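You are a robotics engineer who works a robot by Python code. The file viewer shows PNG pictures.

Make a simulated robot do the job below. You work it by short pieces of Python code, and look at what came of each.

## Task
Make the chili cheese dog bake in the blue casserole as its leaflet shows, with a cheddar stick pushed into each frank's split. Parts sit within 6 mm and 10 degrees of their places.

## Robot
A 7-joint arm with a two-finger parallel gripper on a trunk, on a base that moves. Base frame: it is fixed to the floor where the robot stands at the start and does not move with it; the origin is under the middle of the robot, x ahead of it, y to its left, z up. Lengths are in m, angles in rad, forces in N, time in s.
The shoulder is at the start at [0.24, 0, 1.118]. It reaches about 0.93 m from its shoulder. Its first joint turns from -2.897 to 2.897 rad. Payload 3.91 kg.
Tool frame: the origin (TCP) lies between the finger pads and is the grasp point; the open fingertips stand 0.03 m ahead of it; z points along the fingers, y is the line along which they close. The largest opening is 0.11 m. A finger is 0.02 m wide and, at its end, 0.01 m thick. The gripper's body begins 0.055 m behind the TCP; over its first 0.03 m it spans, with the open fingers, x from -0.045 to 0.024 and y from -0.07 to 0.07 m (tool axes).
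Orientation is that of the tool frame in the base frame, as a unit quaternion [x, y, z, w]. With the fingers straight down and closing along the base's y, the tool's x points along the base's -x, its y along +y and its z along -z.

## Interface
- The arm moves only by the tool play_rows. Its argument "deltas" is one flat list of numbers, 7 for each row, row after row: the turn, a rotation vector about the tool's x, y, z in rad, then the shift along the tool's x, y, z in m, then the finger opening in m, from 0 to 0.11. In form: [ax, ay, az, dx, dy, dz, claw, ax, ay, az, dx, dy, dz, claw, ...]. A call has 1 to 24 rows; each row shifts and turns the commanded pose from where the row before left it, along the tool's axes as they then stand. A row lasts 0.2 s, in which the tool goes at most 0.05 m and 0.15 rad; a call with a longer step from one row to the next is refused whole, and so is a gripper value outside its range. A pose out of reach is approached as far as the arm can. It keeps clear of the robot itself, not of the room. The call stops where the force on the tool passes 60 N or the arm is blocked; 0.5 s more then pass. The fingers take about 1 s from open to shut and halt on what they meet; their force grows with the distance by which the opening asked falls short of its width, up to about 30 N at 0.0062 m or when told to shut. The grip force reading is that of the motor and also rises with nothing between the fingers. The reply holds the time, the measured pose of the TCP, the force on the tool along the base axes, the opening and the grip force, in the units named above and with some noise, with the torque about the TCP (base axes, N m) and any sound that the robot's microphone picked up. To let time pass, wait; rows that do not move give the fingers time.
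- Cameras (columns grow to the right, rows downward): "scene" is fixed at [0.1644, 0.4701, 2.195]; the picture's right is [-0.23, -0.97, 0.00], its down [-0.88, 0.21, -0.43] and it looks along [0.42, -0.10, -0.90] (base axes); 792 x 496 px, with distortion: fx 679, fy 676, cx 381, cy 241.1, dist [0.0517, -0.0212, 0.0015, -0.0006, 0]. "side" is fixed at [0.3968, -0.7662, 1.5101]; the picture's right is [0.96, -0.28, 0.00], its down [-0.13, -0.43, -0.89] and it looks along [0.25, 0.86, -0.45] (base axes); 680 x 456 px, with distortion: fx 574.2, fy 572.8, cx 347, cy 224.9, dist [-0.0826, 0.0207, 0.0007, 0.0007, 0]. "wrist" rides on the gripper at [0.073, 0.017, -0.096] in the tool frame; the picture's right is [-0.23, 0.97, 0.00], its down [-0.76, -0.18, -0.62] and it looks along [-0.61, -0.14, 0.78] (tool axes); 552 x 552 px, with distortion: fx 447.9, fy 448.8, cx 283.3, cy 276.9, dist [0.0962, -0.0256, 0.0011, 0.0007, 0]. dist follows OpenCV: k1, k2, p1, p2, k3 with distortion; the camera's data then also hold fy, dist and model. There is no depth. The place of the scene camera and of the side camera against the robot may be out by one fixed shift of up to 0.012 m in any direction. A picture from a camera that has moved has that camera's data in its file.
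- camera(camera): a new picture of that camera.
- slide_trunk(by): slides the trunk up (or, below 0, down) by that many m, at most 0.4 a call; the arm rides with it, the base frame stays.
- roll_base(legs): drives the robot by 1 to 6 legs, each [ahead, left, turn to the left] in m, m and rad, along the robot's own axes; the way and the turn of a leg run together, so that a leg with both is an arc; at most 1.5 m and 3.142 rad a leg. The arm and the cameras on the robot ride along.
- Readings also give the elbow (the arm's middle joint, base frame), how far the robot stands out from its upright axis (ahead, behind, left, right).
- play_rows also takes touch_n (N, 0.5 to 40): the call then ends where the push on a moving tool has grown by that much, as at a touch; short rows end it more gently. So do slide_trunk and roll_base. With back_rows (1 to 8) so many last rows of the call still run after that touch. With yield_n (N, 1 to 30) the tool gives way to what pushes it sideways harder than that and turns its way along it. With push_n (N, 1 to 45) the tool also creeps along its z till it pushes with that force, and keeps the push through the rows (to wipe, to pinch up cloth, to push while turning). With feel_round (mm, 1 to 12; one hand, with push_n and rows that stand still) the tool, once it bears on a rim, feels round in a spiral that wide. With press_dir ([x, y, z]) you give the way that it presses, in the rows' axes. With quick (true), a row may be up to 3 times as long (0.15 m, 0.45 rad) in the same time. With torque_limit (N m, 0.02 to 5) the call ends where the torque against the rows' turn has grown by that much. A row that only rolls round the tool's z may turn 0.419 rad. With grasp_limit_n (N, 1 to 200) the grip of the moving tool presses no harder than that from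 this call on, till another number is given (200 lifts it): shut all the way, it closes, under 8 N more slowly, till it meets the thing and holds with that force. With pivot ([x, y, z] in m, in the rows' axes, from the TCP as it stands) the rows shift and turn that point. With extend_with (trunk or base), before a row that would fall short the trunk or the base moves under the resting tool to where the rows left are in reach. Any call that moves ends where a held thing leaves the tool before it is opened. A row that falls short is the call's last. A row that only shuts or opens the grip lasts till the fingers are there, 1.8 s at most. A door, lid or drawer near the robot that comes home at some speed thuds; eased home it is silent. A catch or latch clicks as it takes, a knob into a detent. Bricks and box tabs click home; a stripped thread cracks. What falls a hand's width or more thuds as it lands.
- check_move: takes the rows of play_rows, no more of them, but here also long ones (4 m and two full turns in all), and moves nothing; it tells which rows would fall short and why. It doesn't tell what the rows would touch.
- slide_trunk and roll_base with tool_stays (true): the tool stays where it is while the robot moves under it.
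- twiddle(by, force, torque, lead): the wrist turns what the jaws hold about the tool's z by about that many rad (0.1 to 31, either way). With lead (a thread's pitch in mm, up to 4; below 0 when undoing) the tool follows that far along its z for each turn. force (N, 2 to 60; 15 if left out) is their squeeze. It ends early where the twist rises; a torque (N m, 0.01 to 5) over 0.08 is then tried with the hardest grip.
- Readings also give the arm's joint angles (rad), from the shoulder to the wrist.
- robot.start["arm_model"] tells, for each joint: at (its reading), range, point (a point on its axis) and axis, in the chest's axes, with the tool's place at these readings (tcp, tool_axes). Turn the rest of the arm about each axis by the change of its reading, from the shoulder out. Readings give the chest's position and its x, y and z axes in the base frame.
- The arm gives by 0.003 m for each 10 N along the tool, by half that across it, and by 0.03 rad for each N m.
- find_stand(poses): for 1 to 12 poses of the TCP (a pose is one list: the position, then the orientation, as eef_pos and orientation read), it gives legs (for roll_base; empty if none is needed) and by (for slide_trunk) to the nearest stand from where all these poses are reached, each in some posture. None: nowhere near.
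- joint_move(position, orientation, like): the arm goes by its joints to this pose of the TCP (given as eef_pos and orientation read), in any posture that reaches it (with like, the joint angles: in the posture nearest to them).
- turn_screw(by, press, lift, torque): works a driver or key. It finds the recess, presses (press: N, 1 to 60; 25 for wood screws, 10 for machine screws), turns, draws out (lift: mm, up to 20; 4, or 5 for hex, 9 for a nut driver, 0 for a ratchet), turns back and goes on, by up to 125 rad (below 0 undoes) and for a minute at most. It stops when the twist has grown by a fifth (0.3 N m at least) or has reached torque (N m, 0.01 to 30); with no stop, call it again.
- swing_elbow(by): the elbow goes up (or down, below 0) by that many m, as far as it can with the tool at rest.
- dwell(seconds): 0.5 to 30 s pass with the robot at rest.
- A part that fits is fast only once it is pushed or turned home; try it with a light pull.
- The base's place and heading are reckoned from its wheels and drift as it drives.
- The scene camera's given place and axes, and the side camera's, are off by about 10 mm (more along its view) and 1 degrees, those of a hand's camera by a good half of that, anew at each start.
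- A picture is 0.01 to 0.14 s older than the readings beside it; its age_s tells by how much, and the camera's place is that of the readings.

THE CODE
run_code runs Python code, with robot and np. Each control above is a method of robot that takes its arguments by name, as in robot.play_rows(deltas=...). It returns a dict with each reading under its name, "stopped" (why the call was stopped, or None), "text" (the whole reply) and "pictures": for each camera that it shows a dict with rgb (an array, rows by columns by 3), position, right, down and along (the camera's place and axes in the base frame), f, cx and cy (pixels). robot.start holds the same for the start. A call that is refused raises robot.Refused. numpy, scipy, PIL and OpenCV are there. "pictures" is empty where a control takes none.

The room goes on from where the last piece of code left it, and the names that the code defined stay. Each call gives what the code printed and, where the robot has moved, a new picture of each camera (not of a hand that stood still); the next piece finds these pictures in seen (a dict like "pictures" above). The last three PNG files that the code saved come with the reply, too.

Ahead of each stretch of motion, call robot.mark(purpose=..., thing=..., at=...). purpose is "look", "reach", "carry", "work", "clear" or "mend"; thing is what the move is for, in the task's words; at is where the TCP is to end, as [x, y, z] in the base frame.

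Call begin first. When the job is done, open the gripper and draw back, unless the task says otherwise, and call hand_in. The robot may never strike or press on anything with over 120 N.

Request:
begin()

```text
The code runs in /workdir/runs/start0.
time_s: 0.0
eef_pos: [0.4057, 0.3808, 1.1951]
orientation: [0.0, 1.0, 0.0, 0.0]
force: [0.4, 0.2, 0.6]
torque: [-0.01, -0.01, 0.02]
grip_width: 0.1098
gripper_force: 0.0
joint angles: [-0.101, 2.063, -1.175, 1.799, -0.986, 1.796, -1.07]
elbow: [0.5459, 0.0671, 1.2988]
trunk travel left (down, up): [-0.633, 0.049]
robot x, y, heading: [0.0004, 0.0011, 0.0]
stands out: [0.622, 0.34, 0.452, 0.34]
chest position: [0.1396, -0.0002, 1.1192]
chest axes: [[1.0, 0.0, 0.0], [0.0, 1.0, 0.0], [0.0, 0.0, 1.0]]
at 0 s; pictures: scene, wrist, side
```

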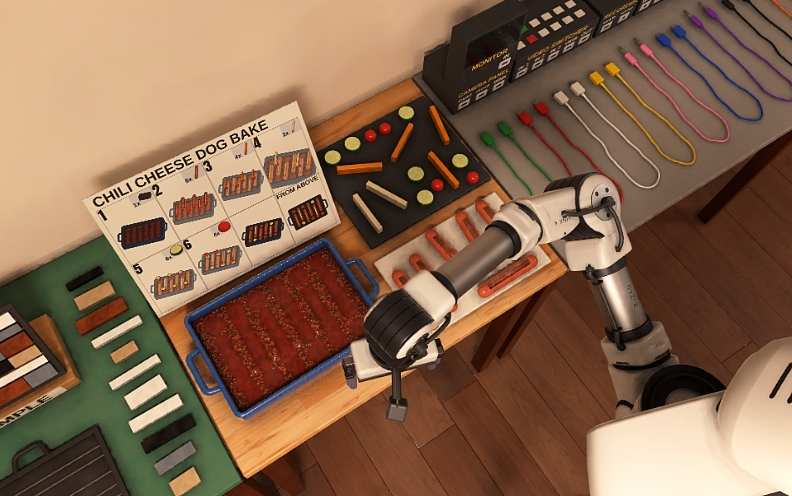

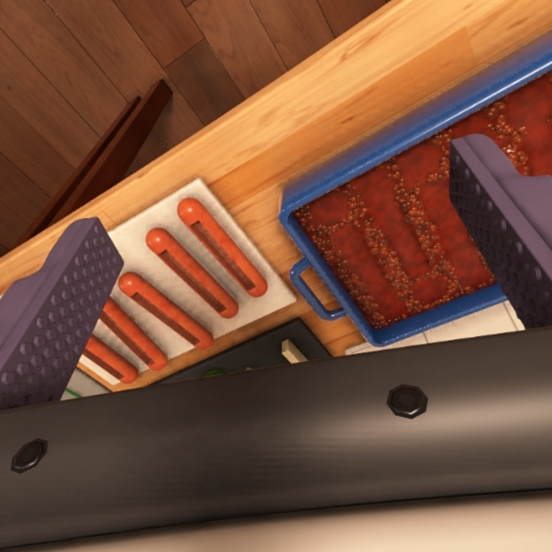

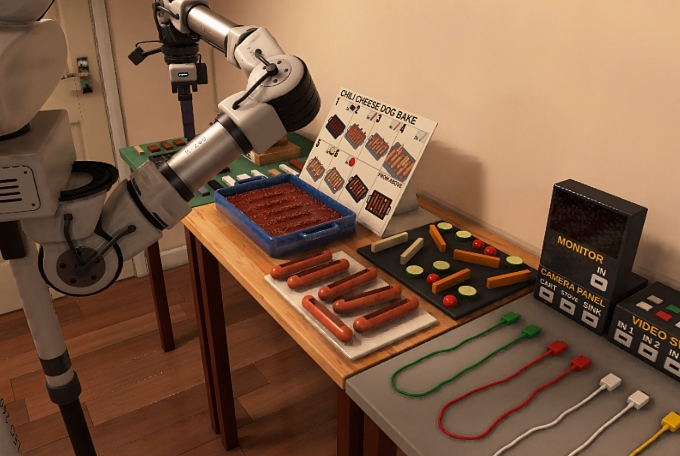

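```python
from PIL import Image
import cv2, os
print(robot.start.keys())
P=robot.start['pictures']
for k,v in P.items():
    print(k,{a:(b if a!='rgb' else b.shape) for a,b in v.items()})
print(robot.start['arm_model'])
def crop(img,x0,y0,x1,y1,s,name):
    a=Image.fromarray(np.asarray(img).astype(np.uint8)[y0:y1,x0:x1]).resize((int((x1-x0)*s),int((y1-y0)*s)),Image.LANCZOS); a.save(name)
crop(P['scene']['rgb'],70,90,350,320,5,'a.png')
crop(P['side']['rgb'],290,80,450,240,7,'b.png')
crop(P['scene']['rgb'],300,80,570,330,5,'c.png')
```

```text
dict_keys(['stopped', 'text', 'time_s', 'eef_pos', 'orientation', 'force', 'torque', 'grip_width', 'gripper_force', 'joint angles', 'elbow', 'trunk travel left (down, up)', 'robot x, y, heading', 'stands out', 'chest position', 'chest axes', 'pictures', 'arm_model'])
scene {'position': array([0.1644, 0.4701, 2.195 ]), 'right': array([-0.2311, -0.9729,  0.    ]), 'down': array([-0.8799,  0.2091, -0.4266]), 'along': array([ 0.4151, -0.0986, -0.9044]), 'f': 679.0, 'cx': 381.0, 'cy': 241.1, 'fy': 676.0, 'dist': array([ 0.0517, -0.0212,  0.0015, -0.0006,  0.    ]), 'model': 'radial', 'age_s': 0.079, 'rgb': (496, 792, 3)}
wrist {'position': array([0.3333, 0.3983, 1.2897]), 'right': array([2.272e-01, 9.738e-01, 5.000e-04]), 'down': array([ 0.7617, -0.178 ,  0.623 ]), 'along': array([ 0.6068, -0.1411, -0.7822]), 'f': 447.9, 'cx': 283.3, 'cy': 276.9, 'fy': 448.8, 'dist': array([ 0.0962, -0.0256,  0.0011,  0.0007,  0.    ]), 'model': 'radial', 'age_s': 0.029, 'rgb': (552, 552, 3)}
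side {'position': array([ 0.3968, -0.7662,  1.5101]), 'right': array([ 0.9604, -0.2786,  0.    ]), 'down': array([-0.1253, -0.4319, -0.8932]), 'along': array([ 0.2488,  0.8578, -0.4498]), 'f': 574.2, 'cx': 347.0, 'cy': 224.9, 'fy': 572.8, 'dist': array([-0.0826,  0.0207,  0.0007,  0.0007,  0.    ]), 'model': 'radial', 'age_s': 0.068, 'rgb': (456, 680, 3)}
{'at': [-0.1021, 2.06298, -1.17408, 1.80013, -0.98663, 1.79612, -1.07058], 'range': [[-2.86234, 2.86234], [-1.15192, 2.16421], [-2.56563, 2.56563], [0.03491, 2.56563], [-2.86234, 2.86234], [-2.00713, 2.00713], [-3.00197, 3.00197]], 'point': [[0.1, 0.0, 0.1], [0.1, 0.0, 0.0], [0.1947, 0.0097, 0.051], [0.4059, 0.064, 0.1822], [0.3799, 0.1728, 0.227], [0.2654, 0.3821, 0.2818], [0.2654, 0.3822, 0.2118]], 'axis': [[0.0, 0.0, -1.0], [0.1019, -0.9948, 0.0], [0.8767, 0.0898, 0.4726], [-0.3943, -0.4288, 0.8128], [-0.4677, 0.855, 0.2242], [-0.8773, -0.4799, -0.0002], [-0.0002, 0.0008, -1.0]], 'slides': [False, False, False, False, False, False, False], 'tcp': [0.2654, 0.3823, 0.0768], 'tool_axes': [[-1.0, -0.0004, 0.0002], [-0.0004, 1.0, 0.0008], [-0.0002, 0.0008, -1.0]]}
at 0 s; pictures: a.png, b.png, c.png
```

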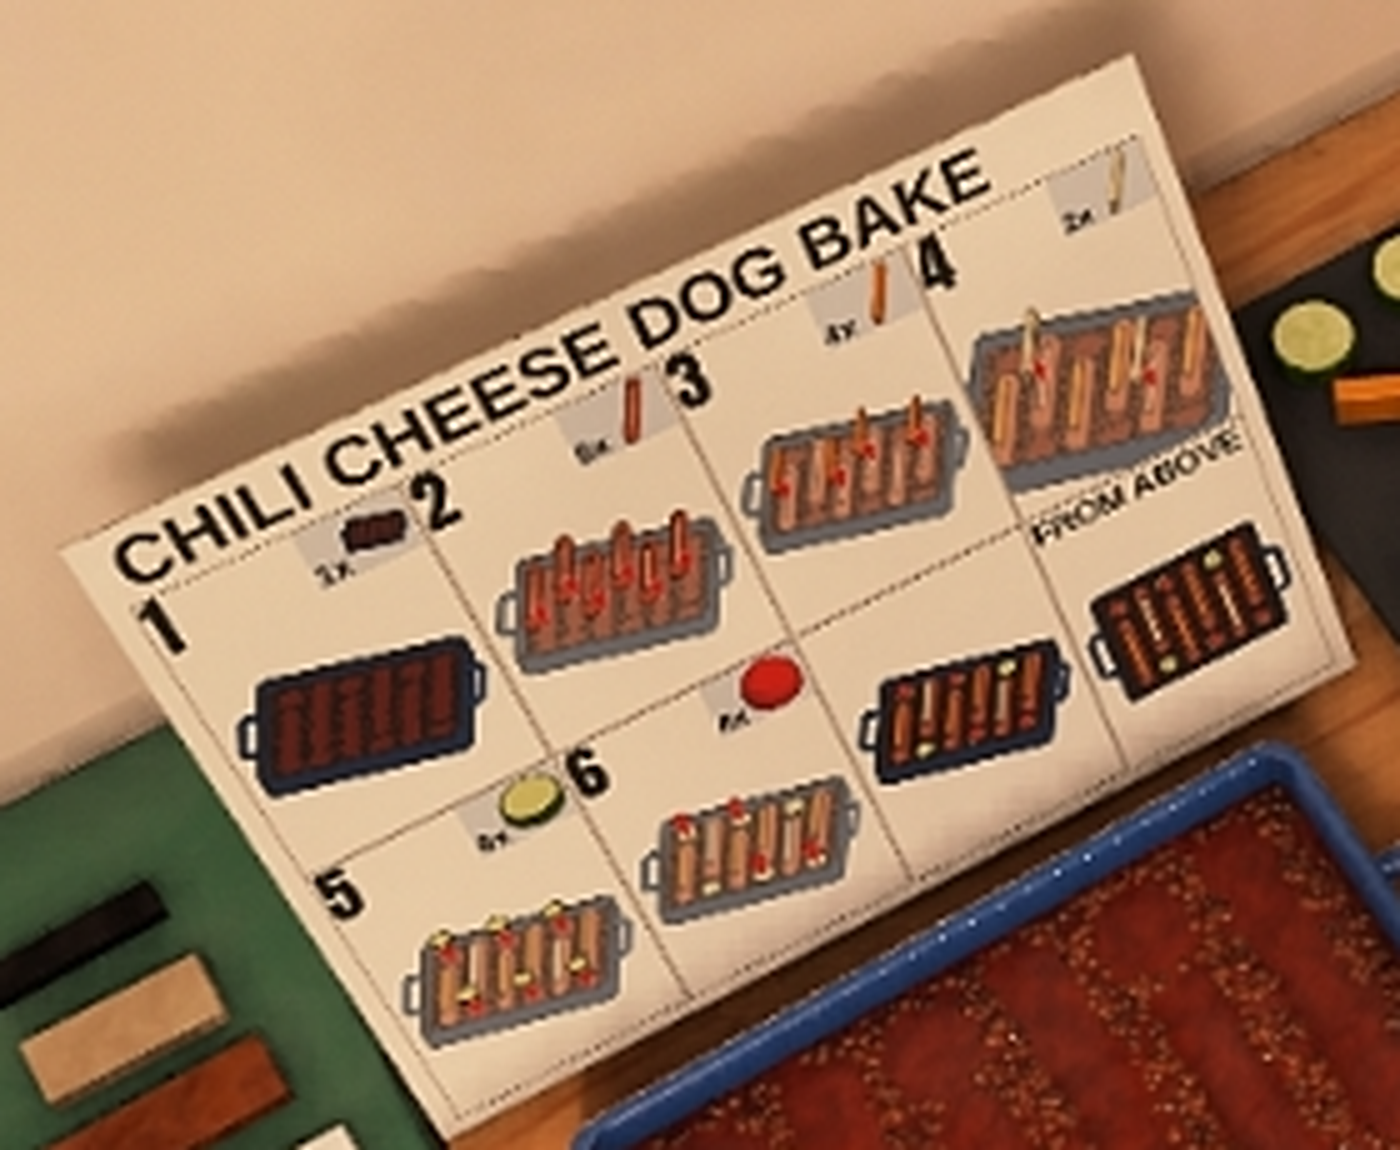

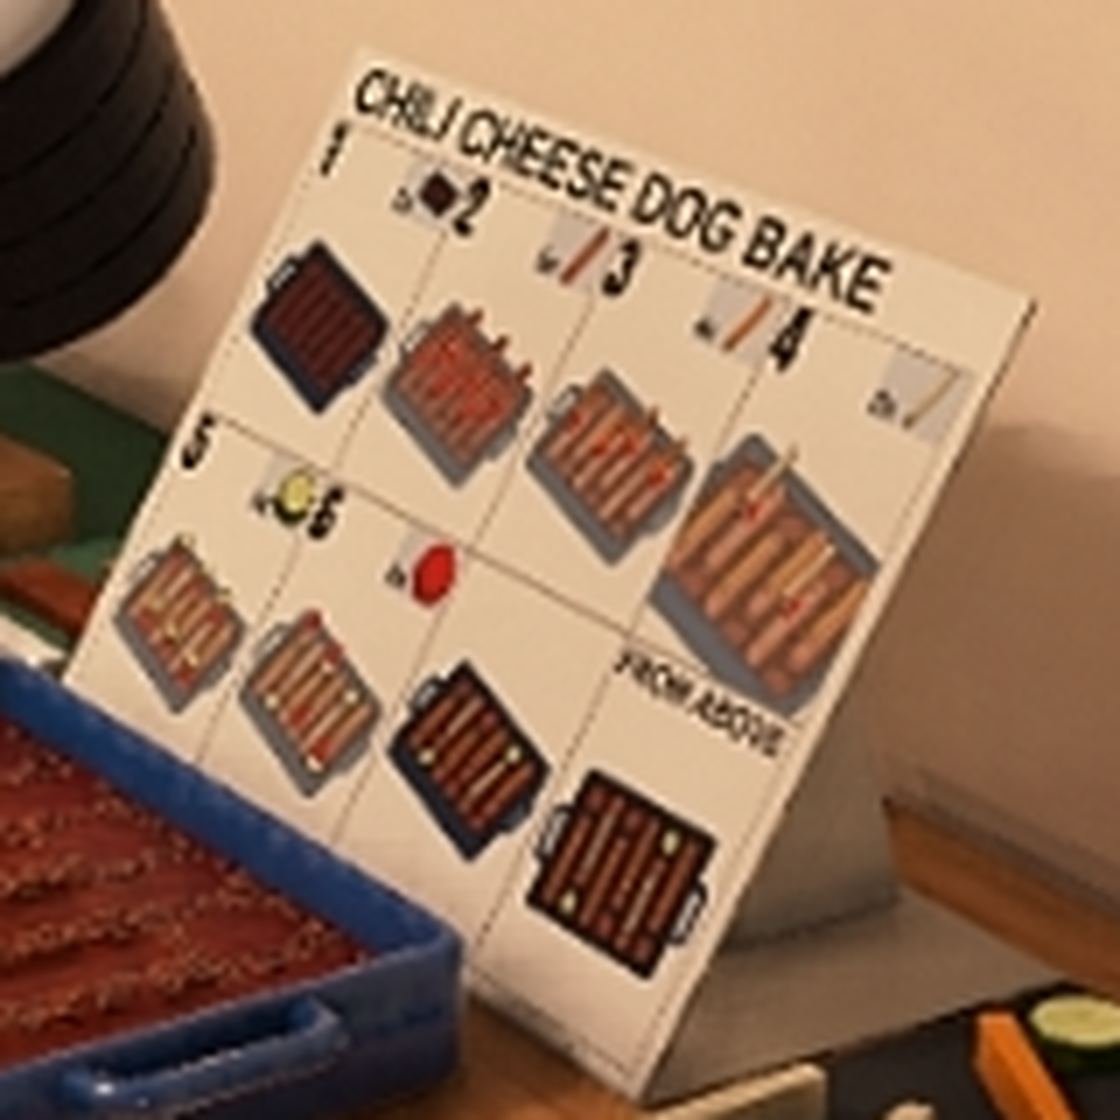

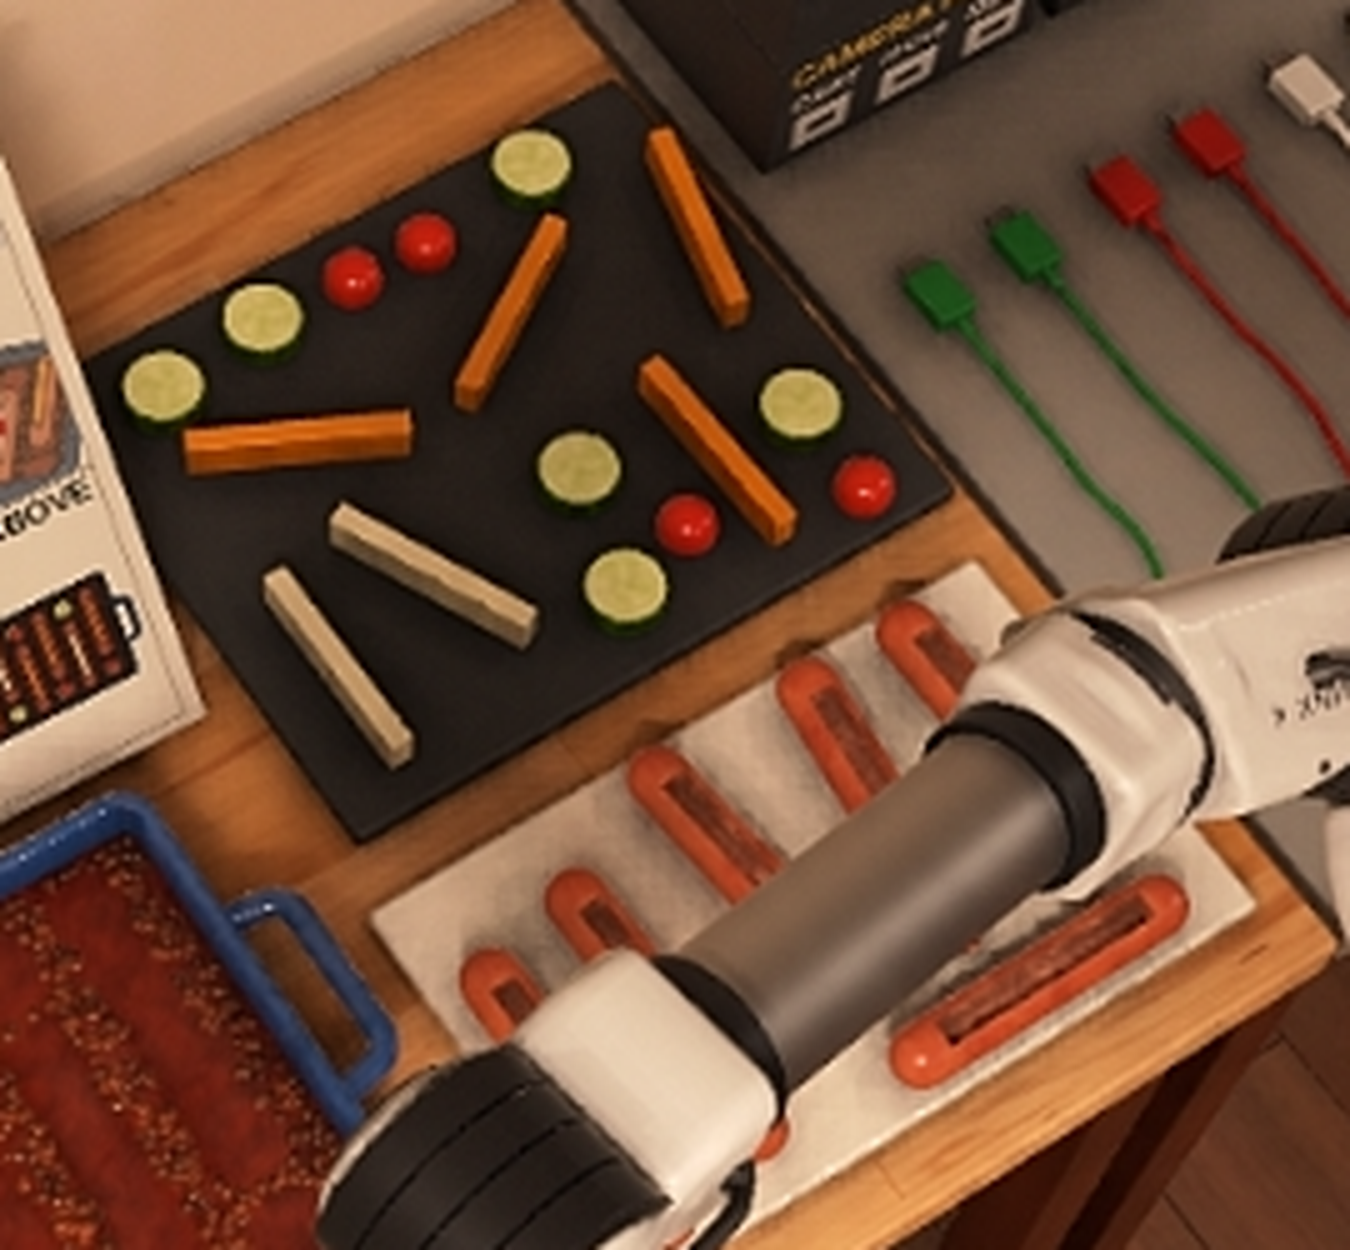

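```python
def grab(cam,n=8):
    L=[];c=None
    for i in range(n):
        r=robot.camera(camera=cam); c=r['pictures'][cam]; L.append(c['rgb'].astype(np.float32))
    c=dict(c); c['rgb']=np.mean(L,0); return c
S0=grab('scene',12); D0=grab('side',12); W0=grab('wrist',6)
def K(c): return np.array([[c['f'],0,c['cx']],[0,c['fy'],c['cy']],[0,0,1.]])
def Rm(c): return np.array([c['right'],c['down'],c['along']])
def ray(c,uv):
    p=cv2.undistortPoints(np.array(uv,float).reshape(-1,1,2),K(c),np.array(c['dist'],float)).reshape(-1,2)
    d=np.c_[p,np.ones(len(p))]@Rm(c); d/=np.linalg.norm(d,axis=1)[:,None]; return d
def proj(c,X):
    X=np.array(X,float).reshape(-1,3); Y=(X-c['position'])@Rm(c).T
    return cv2.projectPoints(Y,np.zeros(3),np.zeros(3),K(c),np.array(c['dist'],float))[0].reshape(-1,2)
def onz(c,uv,z):
    d=ray(c,uv); t=(z-c['position'][2])/d[:,2]; return c['position']+d*t[:,None]
def tri(obs):
    A=np.zeros((3,3));b=np.zeros(3)
    for c,uv in obs:
        d=ray(c,uv)[0]; M=np.eye(3)-np.outer(d,d); A+=M;b+=M@c['position']
    X=np.linalg.solve(A,b)
    return X,[np.round(proj(c,X)[0]-uv,1) for c,uv in obs]
np.set_printoptions(precision=4,suppress=True,linewidth=150)
crop(S0['rgb'].clip(0,255),150,220,400,440,5,'a.png')
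crop(D0['rgb'].clip(0,255),200,160,540,380,4,'b.png')
crop(W0['rgb'].clip(0,255),0,0,552,420,2.5,'c.png')
```

```text
at 0 s; pictures: a.png, b.png, c.png
```

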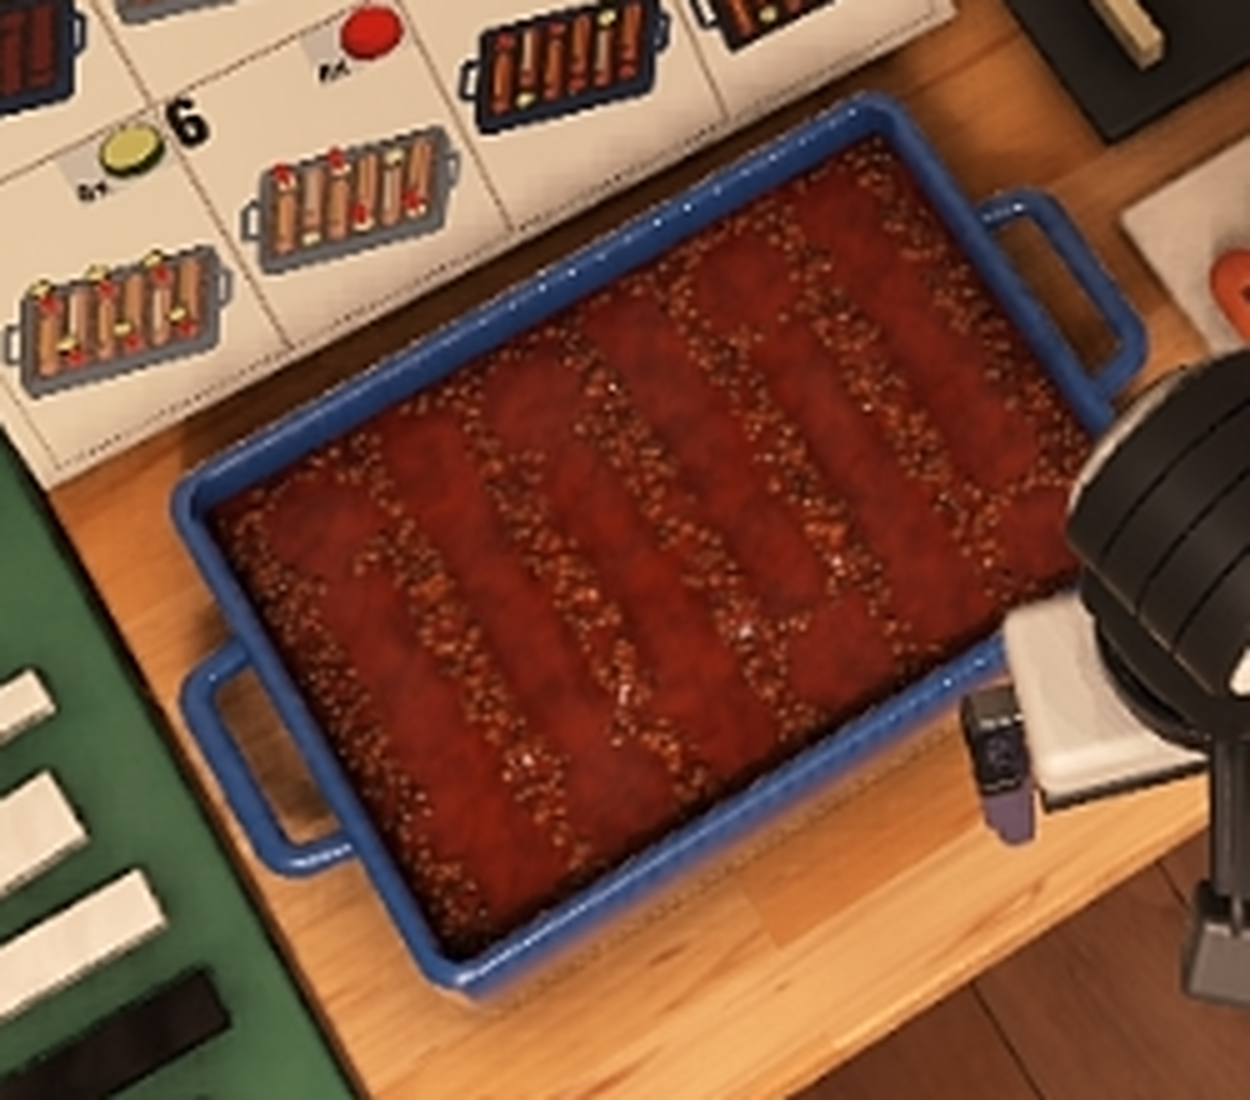

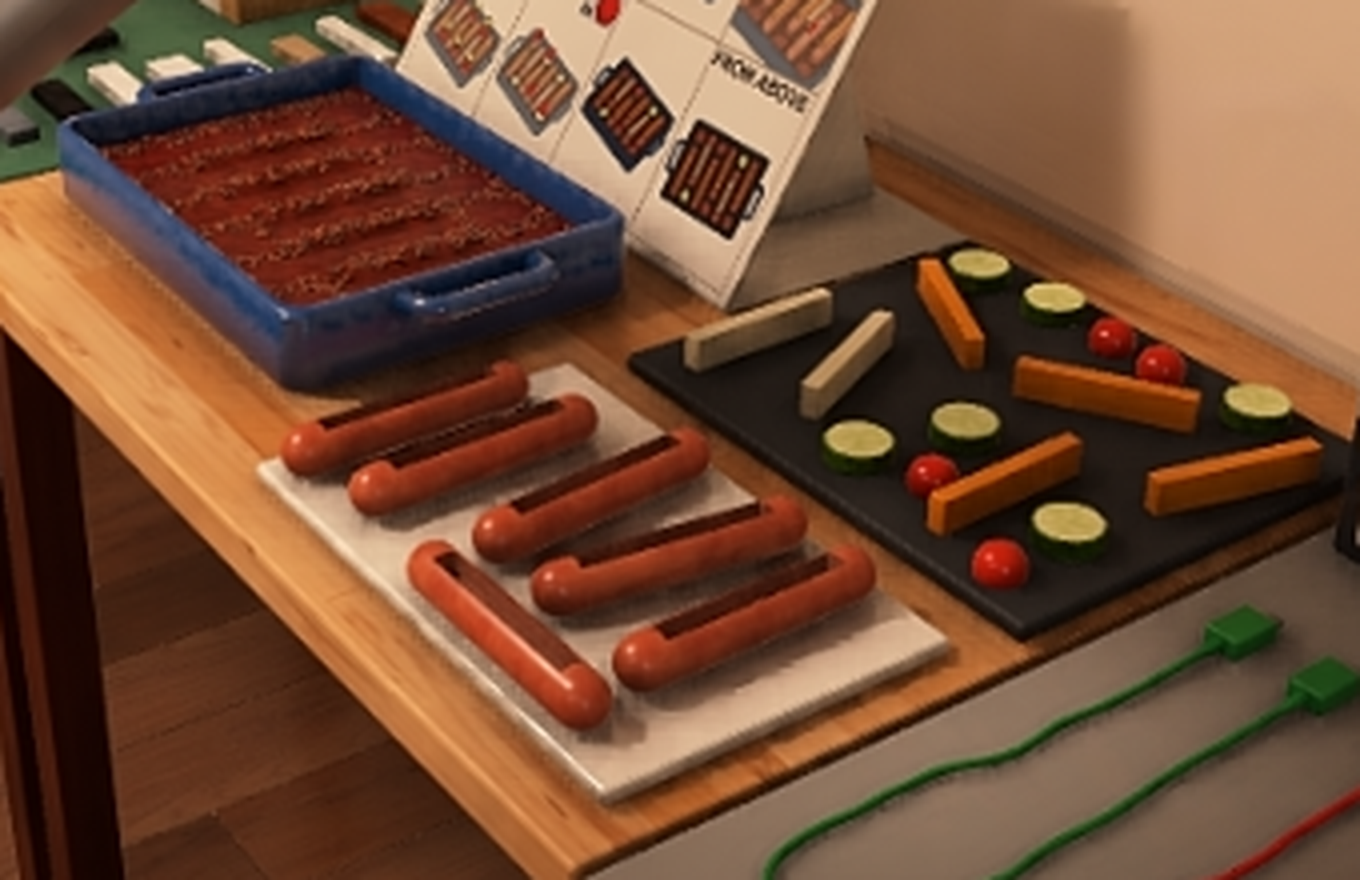

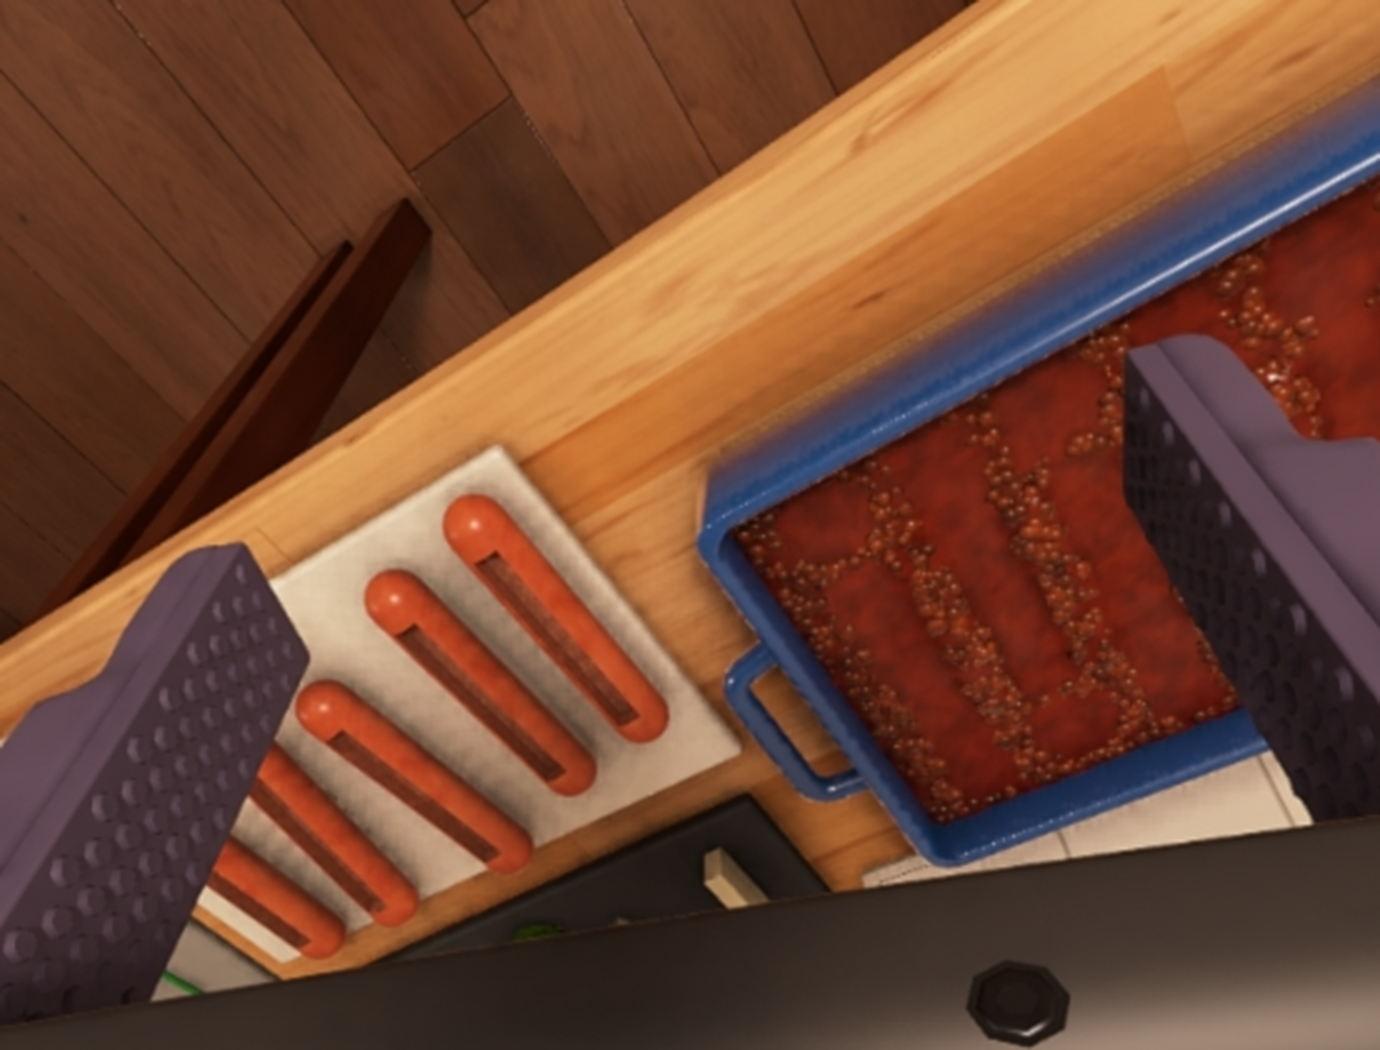

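```python
def un(x0,y0,s): return lambda X,Y: np.array([x0+(X+.5)/s-.5,y0+(Y+.5)/s-.5])
sc=un(300,80,5); sa=un(150,220,5); sl=un(70,90,5); db=un(200,160,4); dl=un(290,80,7); wc=un(0,0,2.5)
pts={
'p1':[(S0,sc(163,385)),(D0,db(979,265))],
'p2':[(S0,sc(263,317)),(D0,db(1053,297))],
'p3':[(S0,sc(531,162)),(D0,db(1257,402))],
'p4':[(S0,sc(800,403)),(D0,db(1069,523))],
'p5':[(S0,sc(579,467)),(D0,db(964,420))],
'p6':[(S0,sc(625,586)),(D0,db(858,439))],
't1':[(S0,sc(353,279)),(D0,db(1111,338))],
't2':[(S0,sc(426,242)),(D0,db(1161,366))],
't3':[(S0,sc(687,525)),(D0,db(932,477))],
't4':[(S0,sc(864,487)),(D0,db(1000,564))],
'bNL':[(S0,sc(360,836)),(D0,db(628,355)),(W0,wc(750,797))],
'bNR':[(S0,sc(950,488)),(D0,db(1022,628))],
'pFL':[(S0,sc(372,915)),(D0,db(566,365)),(W0,wc(742,750))],
'pFR':[(S0,sc(975,563)),(D0,db(949,642))],
'pNR':[(S0,sc(1255,905)),(D0,db(604,793))],
'pNL':[(D0,db(258,467)),(W0,wc(497,447))],
'dFR':[(S0,sa(868,100)),(D0,db(615,212)),(W0,wc(945,857))],
'dNR':[(D0,db(290,315)),(W0,wc(710,540))],
'dFL':[(S0,sa(182,500)),(D0,db(356,60))],
'dNL':[(S0,sa(452,978)),(D0,db(66,124))],
'lTL':[(S0,sl(58,547)),(D0,dl(360,45))],
'lTR':[(S0,sl(1132,53)),(D0,dl(1033,298))],
'lBR':[(S0,sl(1355,663)),(D0,dl(637,1100))],
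}
for k,o in pts.items():
    X,e=tri(o); print(k,X,e)
```

```text
p1 [0.9929 0.3866 0.8727] [array([0.4, 4.8]), array([ 3.8, -2.3])]
p2 [1.0181 0.3346 0.8729] [array([0.3, 4.9]), array([ 3.9, -2.4])]
p3 [1.0755 0.1932 0.8694] [array([0.1, 5.1]), array([ 4.5, -2.8])]
p4 [0.9155 0.1072 0.8722] [array([0.4, 5.4]), array([ 5.2, -3. ])]
p5 [0.9049 0.2135 0.8744] [array([0.5, 5.3]), array([ 4.7, -2.7])]
p6 [0.8406 0.209  0.8754] [array([0.7, 5.3]), array([ 4.8, -2.7])]
t1 [1.0337 0.2888 0.8661] [array([0.3, 4.7]), array([ 3.9, -2.4])]
t2 [1.0463 0.2509 0.8656] [array([0.2, 4.7]), array([ 4.1, -2.5])]
t3 [0.8682 0.1727 0.8684] [array([0.6, 5.2]), array([ 4.8, -2.7])]
t4 [0.8691 0.0898 0.8671] [array([0.5, 5.3]), array([ 5.2, -3. ])]
bNL [0.7479 0.3383 0.866 ] [array([6.3, 6.4]), array([ 3.1, -0. ]), array([10.6,  5.9])]
bNR [0.8637 0.0495 0.8575] [array([0.6, 5.7]), array([ 5.8, -3.3])]
pFL [0.7121 0.3411 0.8651] [array([6.5, 5.9]), array([ 3.4, -0.6]), array([10.5,  4.2])]
pFR [0.8247 0.0496 0.8568] [array([0.7, 5.4]), array([ 5.6, -3.1])]
pNR [ 0.6336 -0.0158  0.8612] [array([1.6, 6.1]), array([ 7. , -3.4])]
pNL [0.5151 0.2683 0.8715] [array([-0.2,  0.2]), array([0.2, 0.4])]
dFR [0.7694 0.4345 0.9088] [array([7.4, 5.8]), array([3.2, 0.7]), array([14.3,  6.2])]
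dNR [0.5491 0.3484 0.9168] [array([ 0.2, -0.1]), array([-0.2, -0.6])]
dFL [0.669  0.7445 0.9061] [array([0.7, 3.9]), array([ 2.5, -1.1])]
dNL [0.4582 0.6662 0.9132] [array([0.9, 3.6]), array([ 2.4, -0.8])]
lTL [0.8532 0.8524 1.1243] [array([0.5, 3.4]), array([ 1.7, -1.1])]
lTR [0.9782 0.4446 1.1226] [array([0.2, 4.5]), array([ 2.9, -2.1])]
lBR [0.8311 0.4014 0.8582] [array([0.7, 5. ]), array([ 4. , -2.2])]
at 0 s; pictures: none, as the robot has not moved
```

```python
from scipy.optimize import least_squares
from scipy.spatial.transform import Rotation as Rot
def adj(c,p):
    c=dict(c); R=Rm(c)@Rot.from_rotvec(p[3:6]).as_matrix().T
    c['position']=c['position']+p[:3]; c['right'],c['down'],c['along']=R; return c
names=list(pts); X0=np.array([tri(pts[k])[0] for k in names]); cams=[S0,D0,W0]
def idx(c): return [i for i,x in enumerate(cams) if x is c][0]
def res(p):
    cs=[adj(c,p[6*i:6*i+6]) for i,c in enumerate(cams)]; X=p[18:].reshape(-1,3); r=[]
    for j,k in enumerate(names):
        for c,uv in pts[k]: r+=list((proj(cs[idx(c)],X[j])[0]-uv)/0.6)
    for i,s in enumerate([1,1,.5]): r+=list(p[6*i:6*i+3]/(0.01*s))+list(p[6*i+3:6*i+6]/(0.012*s))
    g=lambda L:[X[names.index(k),2] for k in L]
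    for L in (['p1','p2','p3','p4','p5','p6'],['t1','t2','t3','t4'],['pFL','pFR','pNR','pNL'],['dFR','dNR','dFL','dNL'],['lTL','lTR']):
        z=np.array(g(L)); r+=list((z-z.mean())/0.0007)
    return np.array(r)
s=least_squares(res,np.r_[np.zeros(18),X0.ravel()]); print(s.cost,s.x[:18].reshape(3,6))
S1,D1,W1=[adj(c,s.x[6*i:6*i+6]) for i,c in enumerate(cams)]
XX=dict(zip(names,s.x[18:].reshape(-1,3)))
for k in names: print(k,XX[k])
def warp(c,o,ex,ey,w,h,res):
    gx,gy=np.meshgrid(np.arange(int(w/res))*res,np.arange(int(h/res))*res)
    X=np.array(o)+gx[...,None]*np.array(ex)+gy[...,None]*np.array(ey)
    Y=(X-c['position'])@Rm(c).T; x=Y[...,0]/Y[...,2]; y=Y[...,1]/Y[...,2]; k1,k2,p1,p2,k3=c['dist']; r2=x*x+y*y; f=1+k1*r2+k2*r2*r2
    u=(x*f+2*p1*x*y+p2*(r2+2*x*x))*c['f']+c['cx']; v=(y*f+p1*(r2+2*y*y)+2*p2*x*y)*c['fy']+c['cy']
    bad=(Y[...,2]<0.01)|(r2>1.2); u[bad]=-10
    return cv2.remap(np.asarray(c['rgb'],np.float32),u.astype(np.float32),v.astype(np.float32),cv2.INTER_CUBIC).clip(0,255).astype(np.uint8)
ex=XX['lTR']-XX['lTL']; ey=XX['lBR']-XX['lTR']; print(np.linalg.norm(ex),np.linalg.norm(ey)); lw,lh=np.linalg.norm(ex),np.linalg.norm(ey); ex/=lw; ey/=lh
Image.fromarray(warp(S1,XX['lTL'],ex,ey,lw,lh,0.0003)).save('a.png')
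Image.fromarray(warp(D1,XX['lTL'],ex,ey,lw,lh,0.0003)).save('b.png')
Image.fromarray(warp(S1,[1.2,0.9,0.885],[0,-1,0],[-1,0,0],1.05,0.9,0.0008)).save('c.png')
```

```text
15.584958277830166 [[ 0.002   0.     -0.0124 -0.0092  0.0073 -0.0174]
 [ 0.0048 -0.0105 -0.0069 -0.0036 -0.0092 -0.0001]
 [-0.0017  0.0026  0.0048  0.0005 -0.0061  0.0027]]
p1 [0.9866 0.3593 0.8705]
p2 [1.0111 0.3074 0.8706]
p3 [1.065  0.1653 0.8704]
p4 [0.908  0.0823 0.8705]
p5 [0.8992 0.1888 0.8707]
p6 [0.836  0.1854 0.8707]
t1 [1.0258 0.2613 0.8648]
t2 [1.0376 0.2234 0.8648]
t3 [0.8626 0.1486 0.8649]
t4 [0.8625 0.0658 0.8648]
bNL [0.7517 0.3276 0.8571]
bNR [0.8567 0.0257 0.8554]
pFL [0.7168 0.3306 0.8556]
pFR [0.8181 0.026  0.8551]
pNR [ 0.6296 -0.0358  0.8553]
pNL [0.526  0.2647 0.8555]
dFR [0.7728 0.4239 0.9009]
dNR [0.5629 0.3488 0.9008]
dFL [0.6698 0.7213 0.9003]
dNL [0.4607 0.6495 0.9008]
lTL [0.8526 0.8265 1.1163]
lTR [0.9732 0.4194 1.1163]
lBR [0.8282 0.3771 0.853 ]
0.4245851853379309 0.30359503657743525
at 0 s; pictures: a.png, b.png, c.png
```

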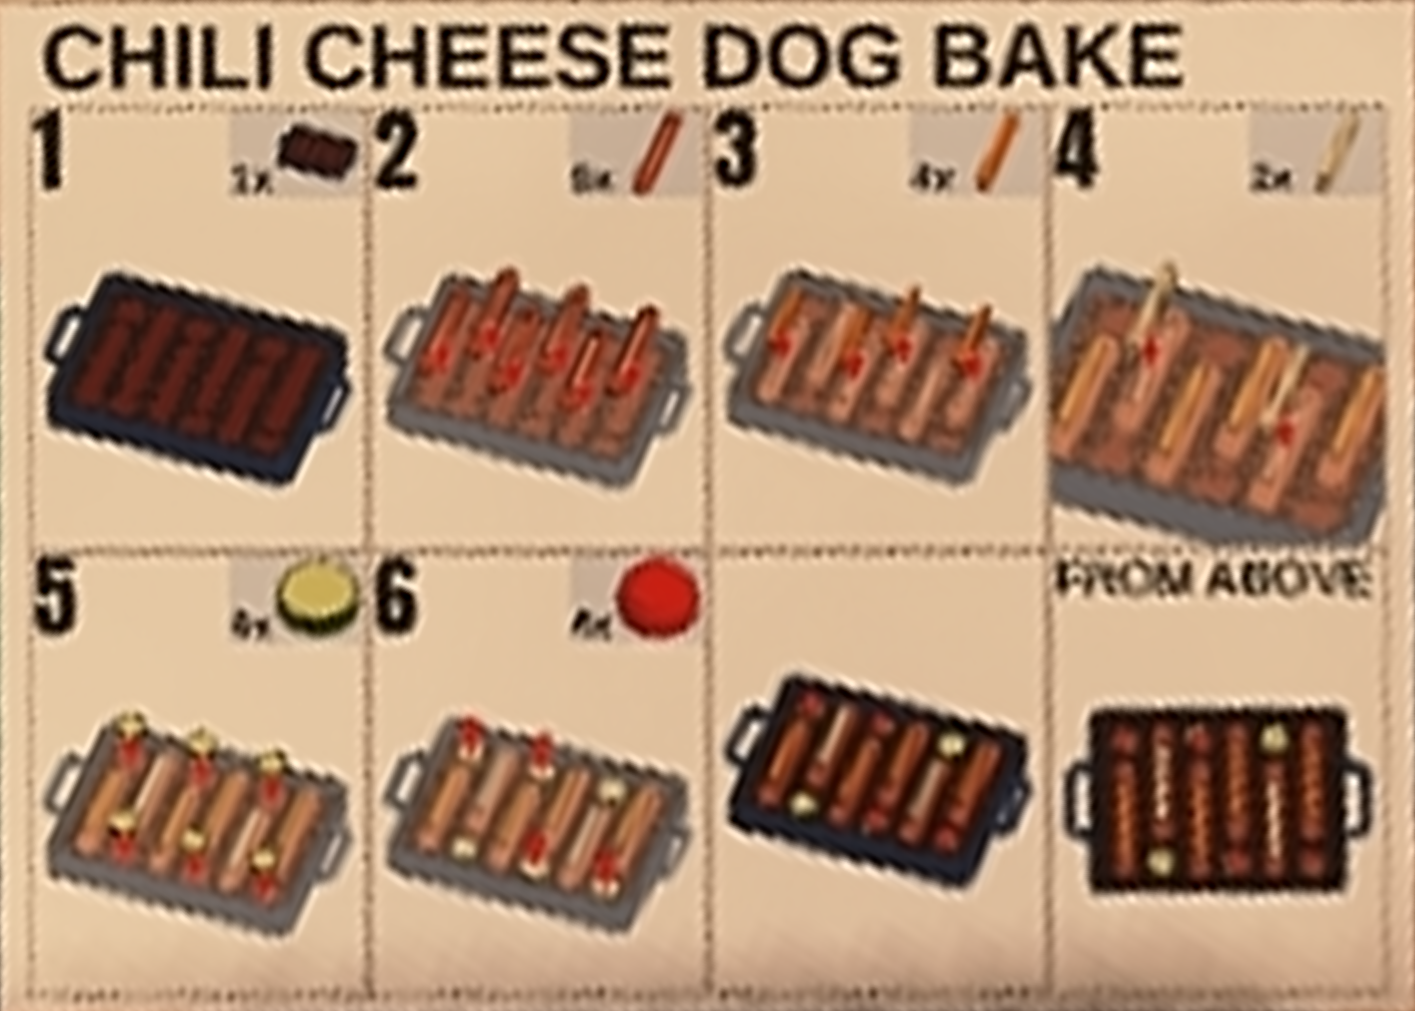

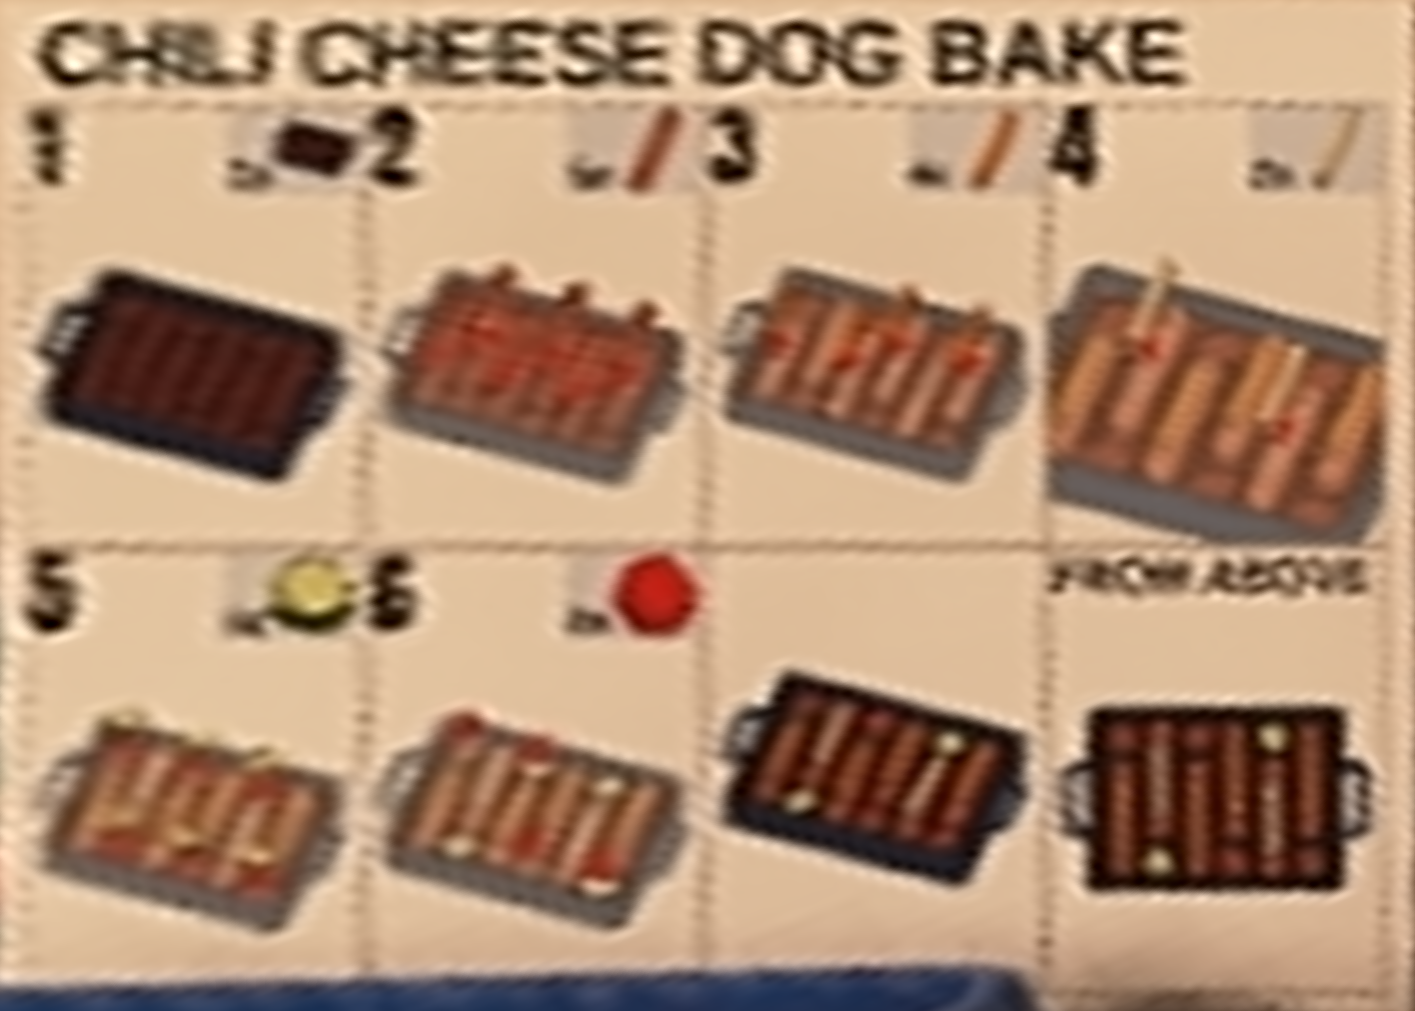

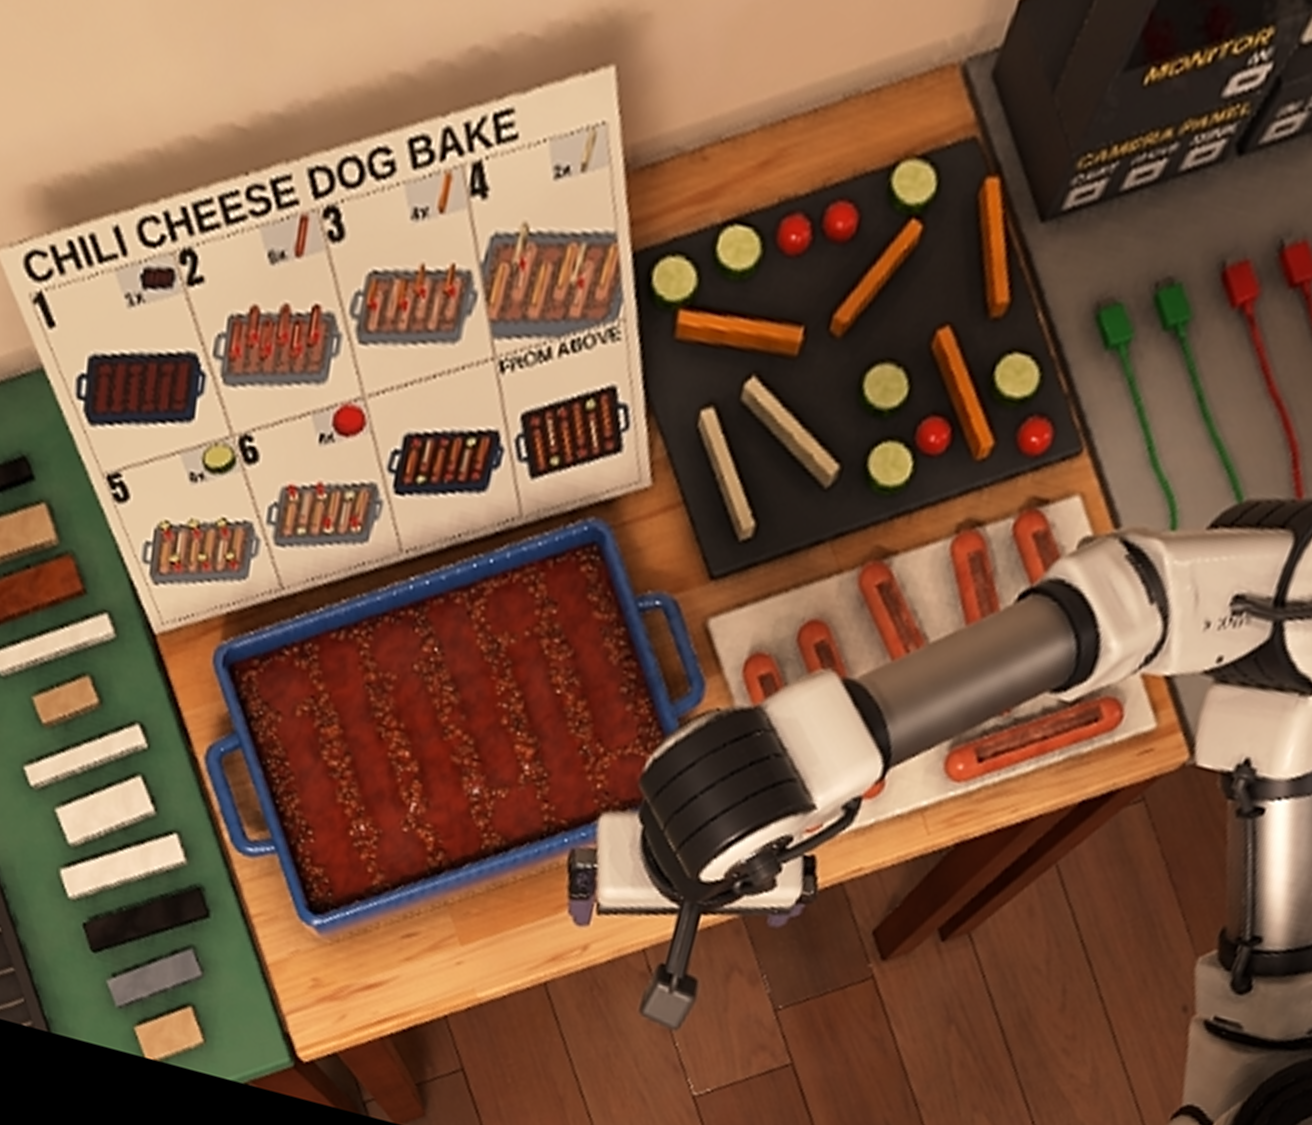

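```python
TH=np.radians(18.6); U=np.array([np.cos(TH),np.sin(TH),0]); V=np.array([-np.sin(TH),np.cos(TH),0]); Z=np.array([0,0,1.])
def Rdown(yaw,pitch=0.0):
    # yaw: heading of the tool's -x ; pitch>0: fingers point forward (away from the robot)
    return (Rot.from_euler('z',yaw)*Rot.from_euler('y',-pitch)*Rot.from_quat([0,1,0,0])).as_matrix()
def pose(p,R): return list(map(float,p))+list(map(float,Rot.from_matrix(R).as_quat()))
T=[([1.065,0.165,0.89],TH),([1.065,0.165,0.97],TH),([1.017,0.098,0.89],0.05),([0.648,0.68,0.92],TH),([0.53,0.63,0.92],TH),([0.63,0.27,0.89],TH),([0.63,0.27,1.0],TH),([0.61,0.07,0.89],TH-1.6),([0.935,0.305,0.89],1.45)]
print(robot.find_stand(poses=[pose(p,Rdown(y)) for p,y in T])['text'])
AM=robot.start['arm_model']; AX=np.array(AM['axis']); AX/=np.linalg.norm(AX,axis=1)[:,None]; PT=np.array(AM['point']); Q0=np.array(AM['at']); RG=np.array(AM['range'])
def fk(q,full=False):
    R=np.eye(3);t=np.zeros(3);P=[]
    for i in range(7):
        P.append(R@PT[i]+t)
        Ri=Rot.from_rotvec(AX[i]*(q[i]-Q0[i])).as_matrix(); t=R@(PT[i]-Ri@PT[i])+t; R=R@Ri
    p=R@np.array(AM['tcp'])+t; Rt=R@np.array(AM['tool_axes']).T
    return (p,Rt,np.array(P)) if full else (p,Rt)
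def ik(p,R,q0):
    def f(q):
        a,B=fk(q); return np.r_[(a-p)*100,Rot.from_matrix(B@R.T).as_rotvec()*30,(q-q0)*0.1]
    s=least_squares(f,np.clip(q0,RG[:,0]+.06,RG[:,1]-.06),bounds=(RG[:,0]+.05,RG[:,1]-.05)); return s.x,np.linalg.norm(s.fun[:6])
for bu,bv in [(0.17,0.05),(0.17,0.0)]:
    B=bu*U+bv*V; Rb=Rot.from_euler('z',TH).as_matrix(); ch=B+Rb@np.array([0.14,0,1.119]); print(B)
    for p,y in T:
        q,e=ik(Rb.T@(np.array(p)-ch),Rb.T@Rdown(y),Q0); print(p,np.round(q,2),round(e,3),np.round(ch+Rb@fk(q,True)[2][3],2))
crop(D0['rgb'].clip(0,255),480,160,680,360,5,'a.png'); crop(S0['rgb'].clip(0,255),380,0,620,160,5,'b.png')
```

```text
legs: [[0.225, 0.075, 0.0], [0.0, 0.0, 0.524]]
by: -0.2
[0.1452 0.1016 0.    ]
[1.065, 0.165, 0.89] [ 0.81  1.56 -1.63  0.95 -1.57  1.49 -2.95] 2.238 [0.71 0.04 1.11]
[1.065, 0.165, 0.97] [ 0.81  1.64 -1.52  0.95 -1.57  1.62 -2.95] 2.391 [0.71 0.04 1.14]
[1.017, 0.098, 0.89] [ 1.    1.61 -1.71  1.11 -1.47  1.46 -2.76] 0.001 [ 0.68 -0.02  1.13]
[0.648, 0.68, 0.92] [ 0.01  1.68 -1.67  1.51 -1.46  1.48 -1.65] 0.0 [0.7  0.32 1.15]
[0.53, 0.63, 0.92] [ 0.03  1.71 -1.65  1.89 -1.47  1.45 -1.29] 0.0 [0.7  0.32 1.16]
[0.63, 0.27, 0.89] [ 1.2   1.82 -1.75  2.52 -1.54  1.27 -1.86] 1.205 [ 0.62 -0.07  1.2 ]
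[0.63, 0.27, 1.0] [ 1.2   1.5  -1.23  2.52 -1.32  1.83 -1.81] 0.199 [ 0.63 -0.08  1.11]
[0.61, 0.07, 0.89] [ 1.93  1.99 -1.82  2.52 -1.46  1.1  -1.05] 2.224 [ 0.39 -0.16  1.26]
[0.935, 0.305, 0.89] [ 0.72  2.1  -2.22  1.9  -1.57  0.8  -2.95] 12.494 [0.68 0.08 1.28]
[0.1611 0.0542 0.    ]
[1.065, 0.165, 0.89] [ 0.73  1.55 -1.61  0.92 -1.57  1.53 -2.95] 0.125 [0.73 0.02 1.11]
[1.065, 0.165, 0.97] [ 0.73  1.63 -1.5   0.91 -1.57  1.66 -2.95] 0.229 [0.73 0.02 1.14]
[1.017, 0.098, 0.89] [ 0.98  1.63 -1.72  1.23 -1.47  1.45 -2.63] 0.001 [ 0.69 -0.06  1.13]
[0.648, 0.68, 0.92] [-0.14  1.66 -1.67  1.34 -1.46  1.5  -1.67] 0.001 [0.69 0.32 1.15]
[0.53, 0.63, 0.92] [-0.11  1.69 -1.66  1.74 -1.46  1.46 -1.31] 0.0 [0.7  0.31 1.16]
[0.63, 0.27, 0.89] [ 1.03  1.79 -1.74  2.52 -1.56  1.3  -1.68] 0.758 [ 0.68 -0.07  1.19]
[0.63, 0.27, 1.0] [ 1.04  1.57 -1.25  2.51 -1.32  1.76 -1.65] 0.001 [ 0.68 -0.08  1.13]
[0.61, 0.07, 0.89] [ 1.73  2.11 -1.89  2.52 -1.37  0.98 -0.93] 4.792 [ 0.47 -0.17  1.3 ]
[0.935, 0.305, 0.89] [ 0.72  1.95 -2.02  1.85 -1.57  1.03 -2.95] 11.108 [0.71 0.03 1.24]
at 0 s; pictures: scene, wrist, side, a.png, b.png
```

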